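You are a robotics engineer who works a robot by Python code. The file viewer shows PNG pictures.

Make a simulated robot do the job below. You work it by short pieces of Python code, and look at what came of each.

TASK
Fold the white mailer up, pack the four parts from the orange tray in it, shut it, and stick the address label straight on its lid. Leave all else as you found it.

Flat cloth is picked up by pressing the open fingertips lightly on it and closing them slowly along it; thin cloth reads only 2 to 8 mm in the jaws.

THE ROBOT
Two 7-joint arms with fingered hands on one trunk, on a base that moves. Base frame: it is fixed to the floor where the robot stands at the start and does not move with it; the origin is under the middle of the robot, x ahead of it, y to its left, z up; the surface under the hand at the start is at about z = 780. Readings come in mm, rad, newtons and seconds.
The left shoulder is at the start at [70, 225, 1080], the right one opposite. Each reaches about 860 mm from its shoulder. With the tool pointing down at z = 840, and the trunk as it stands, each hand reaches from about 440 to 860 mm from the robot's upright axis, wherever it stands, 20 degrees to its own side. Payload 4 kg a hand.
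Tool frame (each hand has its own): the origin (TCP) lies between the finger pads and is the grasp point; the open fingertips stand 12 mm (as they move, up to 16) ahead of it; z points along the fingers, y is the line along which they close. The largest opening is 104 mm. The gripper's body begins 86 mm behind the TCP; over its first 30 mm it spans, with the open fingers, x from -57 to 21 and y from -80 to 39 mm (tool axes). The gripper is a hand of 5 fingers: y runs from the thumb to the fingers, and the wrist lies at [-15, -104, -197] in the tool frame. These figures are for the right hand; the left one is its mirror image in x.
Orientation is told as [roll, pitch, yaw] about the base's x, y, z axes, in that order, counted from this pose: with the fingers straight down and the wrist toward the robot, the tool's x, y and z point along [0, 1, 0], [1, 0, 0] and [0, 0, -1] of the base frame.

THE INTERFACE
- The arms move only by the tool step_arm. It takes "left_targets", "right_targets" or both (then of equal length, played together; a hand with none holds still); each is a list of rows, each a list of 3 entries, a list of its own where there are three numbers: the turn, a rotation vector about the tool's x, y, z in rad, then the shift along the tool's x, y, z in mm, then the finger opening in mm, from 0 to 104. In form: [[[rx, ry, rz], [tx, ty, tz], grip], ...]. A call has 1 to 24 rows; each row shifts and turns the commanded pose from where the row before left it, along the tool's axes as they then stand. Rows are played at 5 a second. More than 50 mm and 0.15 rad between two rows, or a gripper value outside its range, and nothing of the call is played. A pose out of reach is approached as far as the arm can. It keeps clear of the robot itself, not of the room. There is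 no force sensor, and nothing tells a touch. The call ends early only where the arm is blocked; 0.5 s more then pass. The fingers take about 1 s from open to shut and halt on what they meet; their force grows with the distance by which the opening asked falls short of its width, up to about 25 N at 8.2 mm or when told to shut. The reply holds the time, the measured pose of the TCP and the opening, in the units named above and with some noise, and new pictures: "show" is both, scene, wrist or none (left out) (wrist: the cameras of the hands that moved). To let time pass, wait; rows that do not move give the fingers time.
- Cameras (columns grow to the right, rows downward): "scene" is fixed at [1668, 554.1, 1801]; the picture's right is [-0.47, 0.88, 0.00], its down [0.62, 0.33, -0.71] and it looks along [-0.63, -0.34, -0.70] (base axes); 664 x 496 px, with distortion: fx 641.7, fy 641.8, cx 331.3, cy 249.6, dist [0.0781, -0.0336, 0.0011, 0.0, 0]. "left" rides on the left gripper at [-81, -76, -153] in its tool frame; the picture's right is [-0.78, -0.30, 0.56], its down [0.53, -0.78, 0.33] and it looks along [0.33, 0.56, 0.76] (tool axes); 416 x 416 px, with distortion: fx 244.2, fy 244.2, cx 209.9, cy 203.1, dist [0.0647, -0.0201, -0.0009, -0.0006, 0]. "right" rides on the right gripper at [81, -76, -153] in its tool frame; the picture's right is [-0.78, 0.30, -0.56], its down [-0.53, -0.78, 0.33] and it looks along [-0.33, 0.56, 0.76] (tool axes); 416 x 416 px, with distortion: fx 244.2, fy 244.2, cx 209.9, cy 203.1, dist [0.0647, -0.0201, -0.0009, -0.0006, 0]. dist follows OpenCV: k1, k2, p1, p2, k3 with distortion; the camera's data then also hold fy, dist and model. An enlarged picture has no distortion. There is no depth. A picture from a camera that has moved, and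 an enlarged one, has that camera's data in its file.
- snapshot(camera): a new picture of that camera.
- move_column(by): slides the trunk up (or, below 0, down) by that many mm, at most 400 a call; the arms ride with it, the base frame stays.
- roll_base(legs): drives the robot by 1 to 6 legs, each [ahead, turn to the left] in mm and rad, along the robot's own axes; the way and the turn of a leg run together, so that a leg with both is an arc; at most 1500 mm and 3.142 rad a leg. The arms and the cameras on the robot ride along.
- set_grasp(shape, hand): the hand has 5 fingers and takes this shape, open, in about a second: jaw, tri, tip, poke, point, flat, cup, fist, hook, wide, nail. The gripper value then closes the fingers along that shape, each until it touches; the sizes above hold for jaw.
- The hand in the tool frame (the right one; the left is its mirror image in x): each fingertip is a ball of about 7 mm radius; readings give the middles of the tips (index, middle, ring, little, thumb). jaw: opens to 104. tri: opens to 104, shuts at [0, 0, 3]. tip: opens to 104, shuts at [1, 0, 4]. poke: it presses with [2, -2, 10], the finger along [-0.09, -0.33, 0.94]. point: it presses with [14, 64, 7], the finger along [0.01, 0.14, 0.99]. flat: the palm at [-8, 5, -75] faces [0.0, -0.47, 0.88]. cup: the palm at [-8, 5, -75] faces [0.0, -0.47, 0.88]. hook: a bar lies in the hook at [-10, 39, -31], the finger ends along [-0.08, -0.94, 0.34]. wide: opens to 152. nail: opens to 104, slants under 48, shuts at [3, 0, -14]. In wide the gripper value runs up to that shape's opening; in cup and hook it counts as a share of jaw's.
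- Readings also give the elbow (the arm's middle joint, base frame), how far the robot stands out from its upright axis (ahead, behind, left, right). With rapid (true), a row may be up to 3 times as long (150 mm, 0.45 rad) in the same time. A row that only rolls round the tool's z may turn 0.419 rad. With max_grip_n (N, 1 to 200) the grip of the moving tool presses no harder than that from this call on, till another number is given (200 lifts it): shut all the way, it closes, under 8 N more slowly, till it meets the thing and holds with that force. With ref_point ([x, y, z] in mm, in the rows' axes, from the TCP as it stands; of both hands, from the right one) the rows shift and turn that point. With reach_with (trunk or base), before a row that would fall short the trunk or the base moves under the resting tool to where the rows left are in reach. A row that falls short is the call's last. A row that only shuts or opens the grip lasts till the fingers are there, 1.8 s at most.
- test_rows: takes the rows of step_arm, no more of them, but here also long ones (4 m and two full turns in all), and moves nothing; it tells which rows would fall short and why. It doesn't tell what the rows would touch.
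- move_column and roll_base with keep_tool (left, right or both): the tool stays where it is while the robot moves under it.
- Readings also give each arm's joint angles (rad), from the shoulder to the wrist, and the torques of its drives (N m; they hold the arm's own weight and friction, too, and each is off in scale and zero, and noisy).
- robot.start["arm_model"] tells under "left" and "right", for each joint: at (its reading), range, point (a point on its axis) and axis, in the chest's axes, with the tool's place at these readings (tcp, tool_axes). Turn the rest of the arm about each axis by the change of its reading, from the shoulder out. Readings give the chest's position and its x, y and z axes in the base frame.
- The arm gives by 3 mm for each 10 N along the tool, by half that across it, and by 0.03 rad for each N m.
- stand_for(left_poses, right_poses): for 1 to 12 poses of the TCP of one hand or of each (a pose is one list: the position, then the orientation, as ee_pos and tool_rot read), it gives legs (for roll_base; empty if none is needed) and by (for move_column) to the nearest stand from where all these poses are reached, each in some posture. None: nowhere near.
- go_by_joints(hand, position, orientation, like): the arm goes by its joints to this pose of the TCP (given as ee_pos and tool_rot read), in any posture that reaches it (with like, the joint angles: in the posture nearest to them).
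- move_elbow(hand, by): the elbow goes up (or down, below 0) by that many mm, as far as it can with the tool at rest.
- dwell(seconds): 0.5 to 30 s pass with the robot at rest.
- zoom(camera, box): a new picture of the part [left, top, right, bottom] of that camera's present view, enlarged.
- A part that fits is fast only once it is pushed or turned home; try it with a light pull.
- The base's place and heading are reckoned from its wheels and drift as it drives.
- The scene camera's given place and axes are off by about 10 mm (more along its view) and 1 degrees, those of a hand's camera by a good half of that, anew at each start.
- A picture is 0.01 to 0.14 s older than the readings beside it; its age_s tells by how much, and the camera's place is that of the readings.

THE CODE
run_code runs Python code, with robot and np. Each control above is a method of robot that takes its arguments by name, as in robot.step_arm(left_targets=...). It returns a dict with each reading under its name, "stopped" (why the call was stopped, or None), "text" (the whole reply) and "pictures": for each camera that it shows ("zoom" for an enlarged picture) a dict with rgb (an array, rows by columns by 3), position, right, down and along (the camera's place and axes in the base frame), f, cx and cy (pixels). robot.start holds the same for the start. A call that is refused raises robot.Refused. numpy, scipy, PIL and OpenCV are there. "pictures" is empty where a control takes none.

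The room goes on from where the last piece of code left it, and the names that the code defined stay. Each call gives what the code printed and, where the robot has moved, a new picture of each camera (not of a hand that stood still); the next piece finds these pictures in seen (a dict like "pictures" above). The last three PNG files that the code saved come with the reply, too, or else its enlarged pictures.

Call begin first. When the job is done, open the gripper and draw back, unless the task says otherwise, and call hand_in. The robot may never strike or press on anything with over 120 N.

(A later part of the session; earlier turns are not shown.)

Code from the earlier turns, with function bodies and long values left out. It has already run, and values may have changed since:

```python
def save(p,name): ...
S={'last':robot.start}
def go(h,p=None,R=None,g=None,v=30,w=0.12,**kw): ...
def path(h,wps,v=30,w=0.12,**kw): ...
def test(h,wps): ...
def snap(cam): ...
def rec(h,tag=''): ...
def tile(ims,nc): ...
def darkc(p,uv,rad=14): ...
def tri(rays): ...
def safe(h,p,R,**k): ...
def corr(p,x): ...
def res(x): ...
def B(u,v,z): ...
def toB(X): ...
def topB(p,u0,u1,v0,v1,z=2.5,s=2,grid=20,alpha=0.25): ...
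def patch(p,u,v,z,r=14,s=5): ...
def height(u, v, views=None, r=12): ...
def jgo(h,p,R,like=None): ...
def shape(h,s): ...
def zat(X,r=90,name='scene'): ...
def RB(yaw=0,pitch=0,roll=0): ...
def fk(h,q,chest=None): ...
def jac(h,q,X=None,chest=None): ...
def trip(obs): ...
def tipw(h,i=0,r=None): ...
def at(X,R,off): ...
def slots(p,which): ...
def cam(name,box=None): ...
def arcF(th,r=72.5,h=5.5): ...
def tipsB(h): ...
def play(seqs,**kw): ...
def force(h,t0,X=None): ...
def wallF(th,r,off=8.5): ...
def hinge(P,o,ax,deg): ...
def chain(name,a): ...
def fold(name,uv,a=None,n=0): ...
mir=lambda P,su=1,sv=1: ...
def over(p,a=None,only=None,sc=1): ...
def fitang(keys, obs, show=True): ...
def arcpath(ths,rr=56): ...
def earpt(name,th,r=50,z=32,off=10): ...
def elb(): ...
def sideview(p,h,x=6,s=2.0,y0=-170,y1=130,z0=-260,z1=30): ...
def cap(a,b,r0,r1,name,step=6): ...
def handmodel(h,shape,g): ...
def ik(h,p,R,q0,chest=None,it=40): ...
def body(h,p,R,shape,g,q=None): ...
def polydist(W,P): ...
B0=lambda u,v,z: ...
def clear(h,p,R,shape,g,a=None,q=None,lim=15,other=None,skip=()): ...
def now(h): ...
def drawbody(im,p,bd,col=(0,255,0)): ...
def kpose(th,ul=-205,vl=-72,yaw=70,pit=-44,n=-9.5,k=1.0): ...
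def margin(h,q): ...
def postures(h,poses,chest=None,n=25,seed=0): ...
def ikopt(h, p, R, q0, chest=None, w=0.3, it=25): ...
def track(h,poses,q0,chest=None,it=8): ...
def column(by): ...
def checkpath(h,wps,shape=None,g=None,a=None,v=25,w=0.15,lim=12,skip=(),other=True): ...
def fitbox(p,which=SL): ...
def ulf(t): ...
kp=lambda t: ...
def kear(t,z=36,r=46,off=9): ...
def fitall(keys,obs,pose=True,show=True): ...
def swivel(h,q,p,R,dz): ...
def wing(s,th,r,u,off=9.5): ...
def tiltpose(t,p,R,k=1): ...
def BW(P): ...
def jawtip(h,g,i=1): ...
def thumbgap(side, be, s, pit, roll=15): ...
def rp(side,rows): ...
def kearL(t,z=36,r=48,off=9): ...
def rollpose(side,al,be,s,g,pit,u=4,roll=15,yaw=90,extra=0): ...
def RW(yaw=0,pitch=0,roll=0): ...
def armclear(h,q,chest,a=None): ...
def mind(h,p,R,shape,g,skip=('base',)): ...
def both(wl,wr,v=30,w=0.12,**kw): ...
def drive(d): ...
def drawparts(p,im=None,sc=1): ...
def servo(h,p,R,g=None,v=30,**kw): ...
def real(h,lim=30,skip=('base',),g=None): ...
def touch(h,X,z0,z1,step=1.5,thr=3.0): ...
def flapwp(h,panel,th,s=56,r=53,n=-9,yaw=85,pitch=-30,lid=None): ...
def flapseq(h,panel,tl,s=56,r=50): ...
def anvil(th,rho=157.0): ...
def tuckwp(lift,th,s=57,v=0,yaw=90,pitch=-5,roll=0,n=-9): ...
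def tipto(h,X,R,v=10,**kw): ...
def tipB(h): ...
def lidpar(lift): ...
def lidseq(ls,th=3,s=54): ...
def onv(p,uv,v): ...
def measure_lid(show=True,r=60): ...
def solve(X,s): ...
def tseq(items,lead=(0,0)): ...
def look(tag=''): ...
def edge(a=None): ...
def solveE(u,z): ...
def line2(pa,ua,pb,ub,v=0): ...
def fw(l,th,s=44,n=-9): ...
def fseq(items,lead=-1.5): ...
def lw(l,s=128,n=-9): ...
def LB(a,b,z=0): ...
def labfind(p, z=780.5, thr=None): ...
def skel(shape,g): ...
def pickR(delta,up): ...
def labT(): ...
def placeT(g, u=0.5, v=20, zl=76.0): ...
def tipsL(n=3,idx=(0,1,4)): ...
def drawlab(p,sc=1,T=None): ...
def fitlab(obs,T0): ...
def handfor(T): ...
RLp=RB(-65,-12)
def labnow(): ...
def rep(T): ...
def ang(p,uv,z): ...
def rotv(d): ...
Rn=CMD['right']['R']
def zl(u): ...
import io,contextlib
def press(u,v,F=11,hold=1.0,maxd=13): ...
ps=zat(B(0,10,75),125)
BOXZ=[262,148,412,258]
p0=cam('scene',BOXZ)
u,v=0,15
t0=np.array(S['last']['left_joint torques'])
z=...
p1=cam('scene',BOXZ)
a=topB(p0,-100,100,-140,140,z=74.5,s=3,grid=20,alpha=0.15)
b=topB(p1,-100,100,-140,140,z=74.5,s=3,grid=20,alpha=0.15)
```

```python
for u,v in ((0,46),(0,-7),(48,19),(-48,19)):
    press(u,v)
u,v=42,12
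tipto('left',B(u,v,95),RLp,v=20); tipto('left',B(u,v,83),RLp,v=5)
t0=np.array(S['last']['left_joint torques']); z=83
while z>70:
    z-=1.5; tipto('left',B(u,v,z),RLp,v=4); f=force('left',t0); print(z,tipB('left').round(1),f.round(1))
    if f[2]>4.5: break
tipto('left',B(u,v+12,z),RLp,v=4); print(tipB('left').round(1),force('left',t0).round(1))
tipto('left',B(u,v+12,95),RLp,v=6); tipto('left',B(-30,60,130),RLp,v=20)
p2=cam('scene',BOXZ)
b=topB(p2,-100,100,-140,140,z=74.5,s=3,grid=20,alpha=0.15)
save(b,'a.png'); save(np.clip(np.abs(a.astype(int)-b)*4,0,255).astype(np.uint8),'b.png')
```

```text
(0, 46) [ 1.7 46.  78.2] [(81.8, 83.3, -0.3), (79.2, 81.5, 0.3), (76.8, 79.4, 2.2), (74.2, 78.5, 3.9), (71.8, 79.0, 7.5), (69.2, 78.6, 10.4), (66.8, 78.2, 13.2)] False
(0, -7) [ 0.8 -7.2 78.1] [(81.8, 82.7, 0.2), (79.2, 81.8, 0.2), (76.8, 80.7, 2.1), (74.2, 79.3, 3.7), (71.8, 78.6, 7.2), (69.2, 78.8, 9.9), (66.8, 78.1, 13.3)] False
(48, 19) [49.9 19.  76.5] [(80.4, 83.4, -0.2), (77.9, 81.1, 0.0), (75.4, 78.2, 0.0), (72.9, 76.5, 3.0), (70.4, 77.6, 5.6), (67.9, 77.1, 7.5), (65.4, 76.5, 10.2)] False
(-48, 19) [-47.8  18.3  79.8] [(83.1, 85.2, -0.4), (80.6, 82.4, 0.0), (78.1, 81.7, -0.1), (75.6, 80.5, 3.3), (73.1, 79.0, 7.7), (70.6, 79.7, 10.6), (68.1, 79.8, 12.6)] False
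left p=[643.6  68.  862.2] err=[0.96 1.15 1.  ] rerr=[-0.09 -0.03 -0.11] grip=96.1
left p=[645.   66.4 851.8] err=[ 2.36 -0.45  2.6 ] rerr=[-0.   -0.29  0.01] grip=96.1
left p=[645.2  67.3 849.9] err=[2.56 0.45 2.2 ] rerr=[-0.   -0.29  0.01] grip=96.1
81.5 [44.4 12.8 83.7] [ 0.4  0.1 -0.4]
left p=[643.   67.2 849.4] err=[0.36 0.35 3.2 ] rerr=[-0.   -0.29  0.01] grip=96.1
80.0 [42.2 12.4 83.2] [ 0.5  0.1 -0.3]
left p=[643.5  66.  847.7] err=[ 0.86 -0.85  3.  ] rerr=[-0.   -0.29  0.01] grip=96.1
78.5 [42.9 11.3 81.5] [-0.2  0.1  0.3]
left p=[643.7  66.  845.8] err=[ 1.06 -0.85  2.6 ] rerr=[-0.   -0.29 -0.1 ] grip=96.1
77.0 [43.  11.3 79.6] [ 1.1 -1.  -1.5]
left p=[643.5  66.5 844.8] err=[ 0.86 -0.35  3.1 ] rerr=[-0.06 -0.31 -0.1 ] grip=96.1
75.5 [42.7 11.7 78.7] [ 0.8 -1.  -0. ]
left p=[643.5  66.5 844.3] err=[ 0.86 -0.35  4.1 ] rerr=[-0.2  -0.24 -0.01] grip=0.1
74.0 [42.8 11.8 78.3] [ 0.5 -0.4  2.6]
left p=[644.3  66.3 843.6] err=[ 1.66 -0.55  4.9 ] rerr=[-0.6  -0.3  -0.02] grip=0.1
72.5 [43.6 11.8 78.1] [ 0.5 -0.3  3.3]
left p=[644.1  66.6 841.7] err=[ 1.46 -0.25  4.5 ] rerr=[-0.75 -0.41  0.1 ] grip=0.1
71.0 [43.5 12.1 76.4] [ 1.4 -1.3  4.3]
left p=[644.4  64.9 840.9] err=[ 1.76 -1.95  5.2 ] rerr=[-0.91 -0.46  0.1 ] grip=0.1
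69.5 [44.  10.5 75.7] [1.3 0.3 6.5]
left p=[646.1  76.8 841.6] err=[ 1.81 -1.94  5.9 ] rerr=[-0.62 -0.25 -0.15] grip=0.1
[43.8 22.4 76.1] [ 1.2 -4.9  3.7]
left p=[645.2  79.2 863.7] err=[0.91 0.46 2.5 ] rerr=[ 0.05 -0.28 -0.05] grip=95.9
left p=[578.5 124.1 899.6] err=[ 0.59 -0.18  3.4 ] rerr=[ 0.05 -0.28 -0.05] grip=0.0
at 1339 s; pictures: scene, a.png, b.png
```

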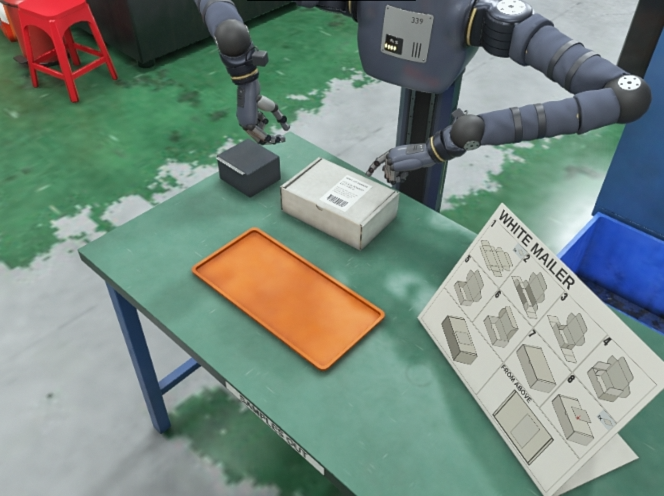

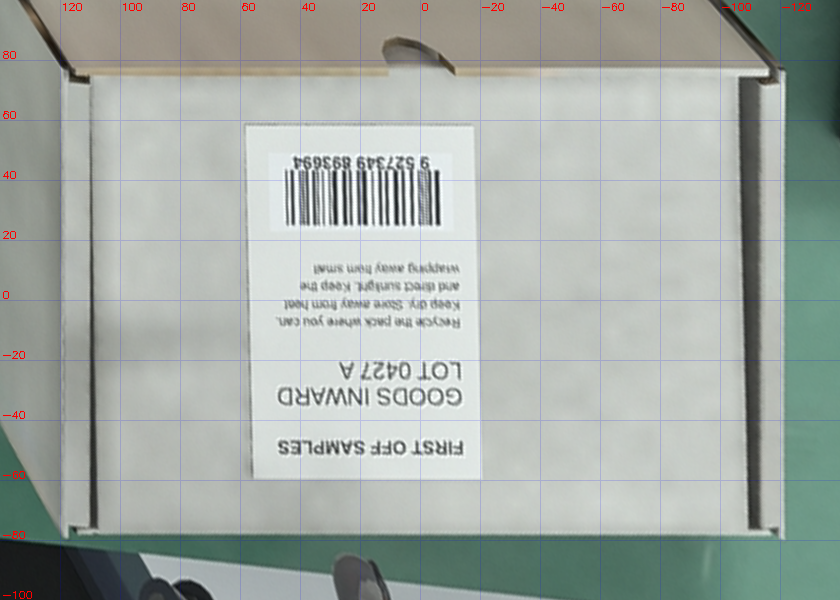

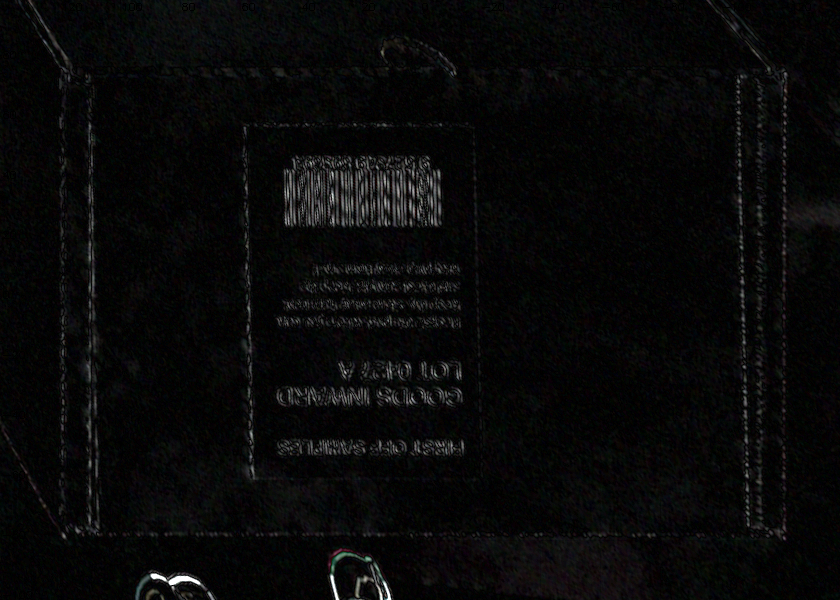

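```python
wl=[(B(-20,150,240),RLp,None)]
checkpath('left',wl)
wr=[(B(50,-170,290),Rn,None)]
checkpath('right',wr)
```

```text
end q [ 1.58  1.19 -1.46  2.11  1.98 -0.88 -0.46] elbow [ 375.27  523.12 1158.4 ]
   every row is in reach
  end q [ 2.    0.97 -1.78  1.79 -1.11  1.39 -1.9 ] elbow [ 418.49 -487.33 1236.35]
   every row is in reach
at 1339 s; pictures: scene
```

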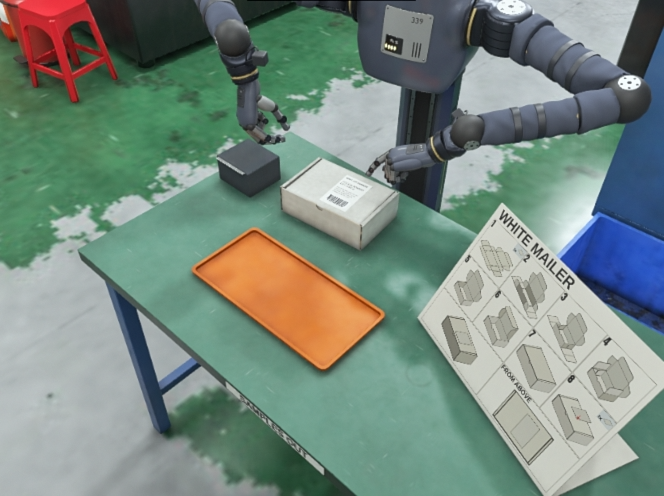

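```python
path('right',wr,v=30); path('left',wl,v=25)
shape('left','jaw'); shape('right','jaw')
S['last']=robot.dwell(seconds=10)
real('left',lim=60,skip=()); real('right',lim=60,skip=())
p3=cam('scene',BOXZ); save(p3,'a.png')
save(cam('left'),'b.png')
save(tile([robot.start['pictures']['scene']['rgb'],cam('scene')['rgb']],2),'c.png')
```

```text
right p=[ 631.6 -179.4 1068.5] err=[ 1.01 -1.03 -1.5 ] rerr=[-0.03  0.17 -0.24] grip=14.1
left p=[ 607.   146.2 1020.5] err=[ 1.82 -2.01  0.5 ] rerr=[ 0.02 -0.17 -0.07] grip=0.0
jaw 95.1 [[-6.2, 53.8, 3.6], [11.4, 50.3, 4.6], [28.2, 55.2, 0.3], [43.4, 46.2, -13.5], [-1.0, -56.2, 3.7]]
jaw 102.6 [[5.9, 53.7, 4.5], [-11.2, 57.3, 4.7], [-28.1, 51.3, 1.8], [-44.0, 46.8, -14.1], [0.8, -59.0, 2.2]]
  clear:  elbow [377.5, 524.4, 1165.9]
  clear:  elbow [417.7, -487.8, 1243.7]
at 1353 s; pictures: scene, right, left, a.png, b.png, c.png
```

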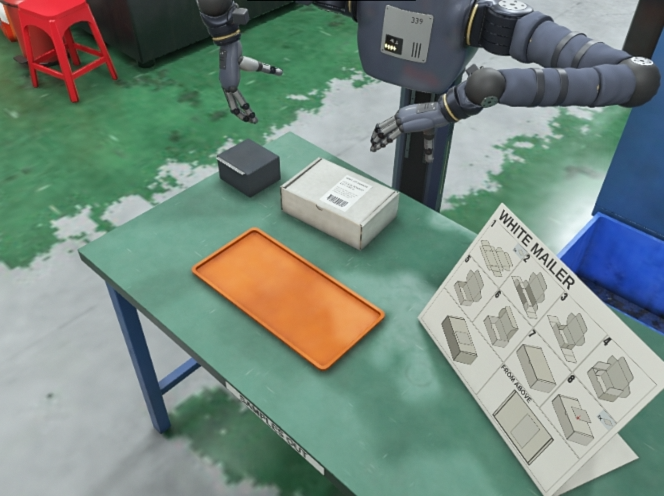

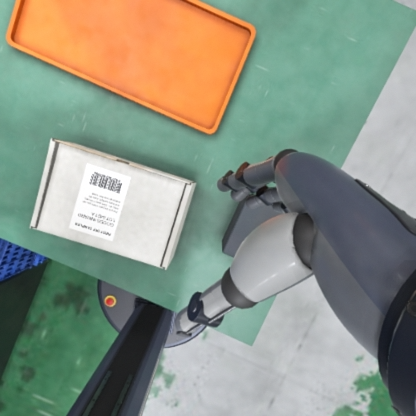

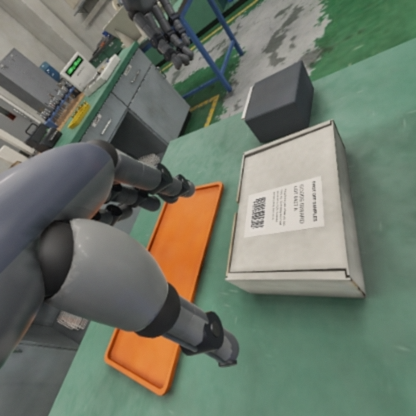

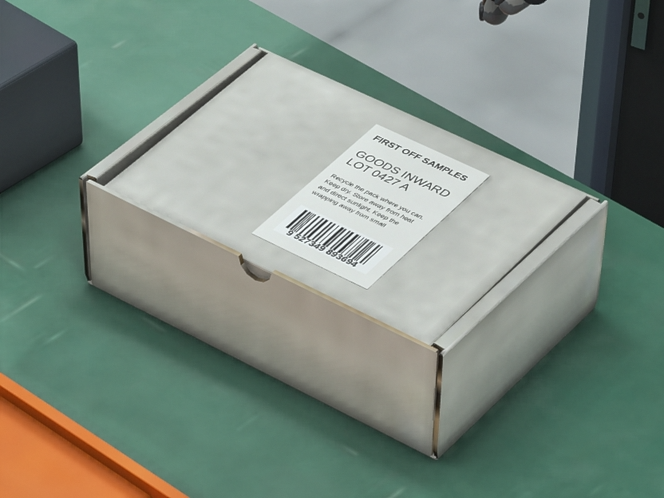

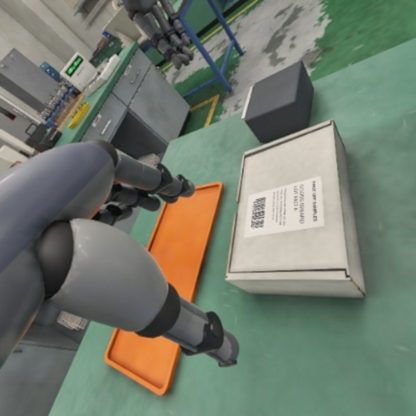

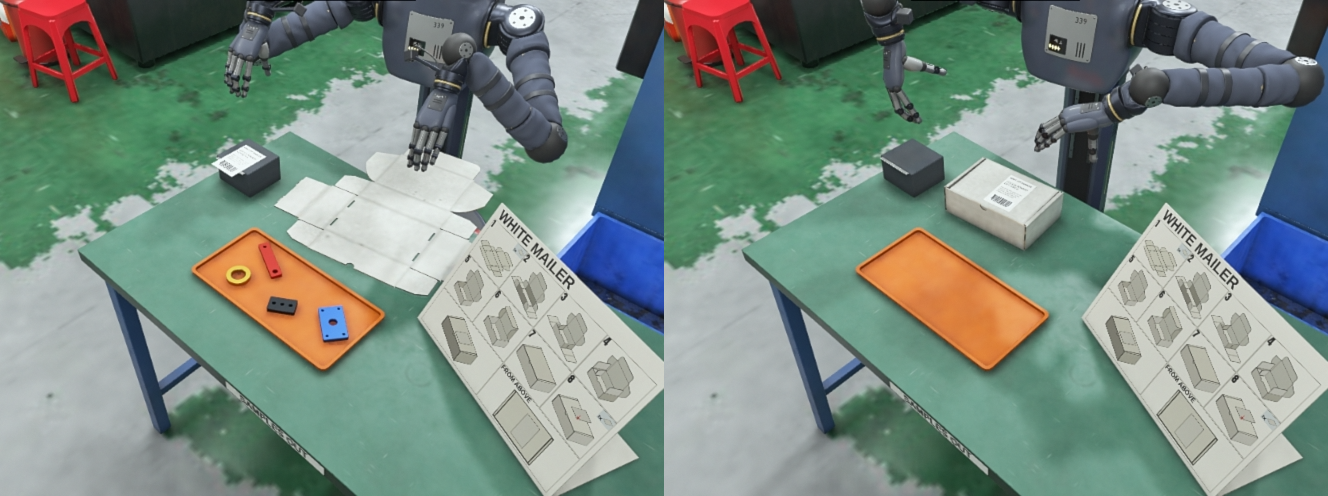

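Request:
hand_in()

```text
Handed in.
```

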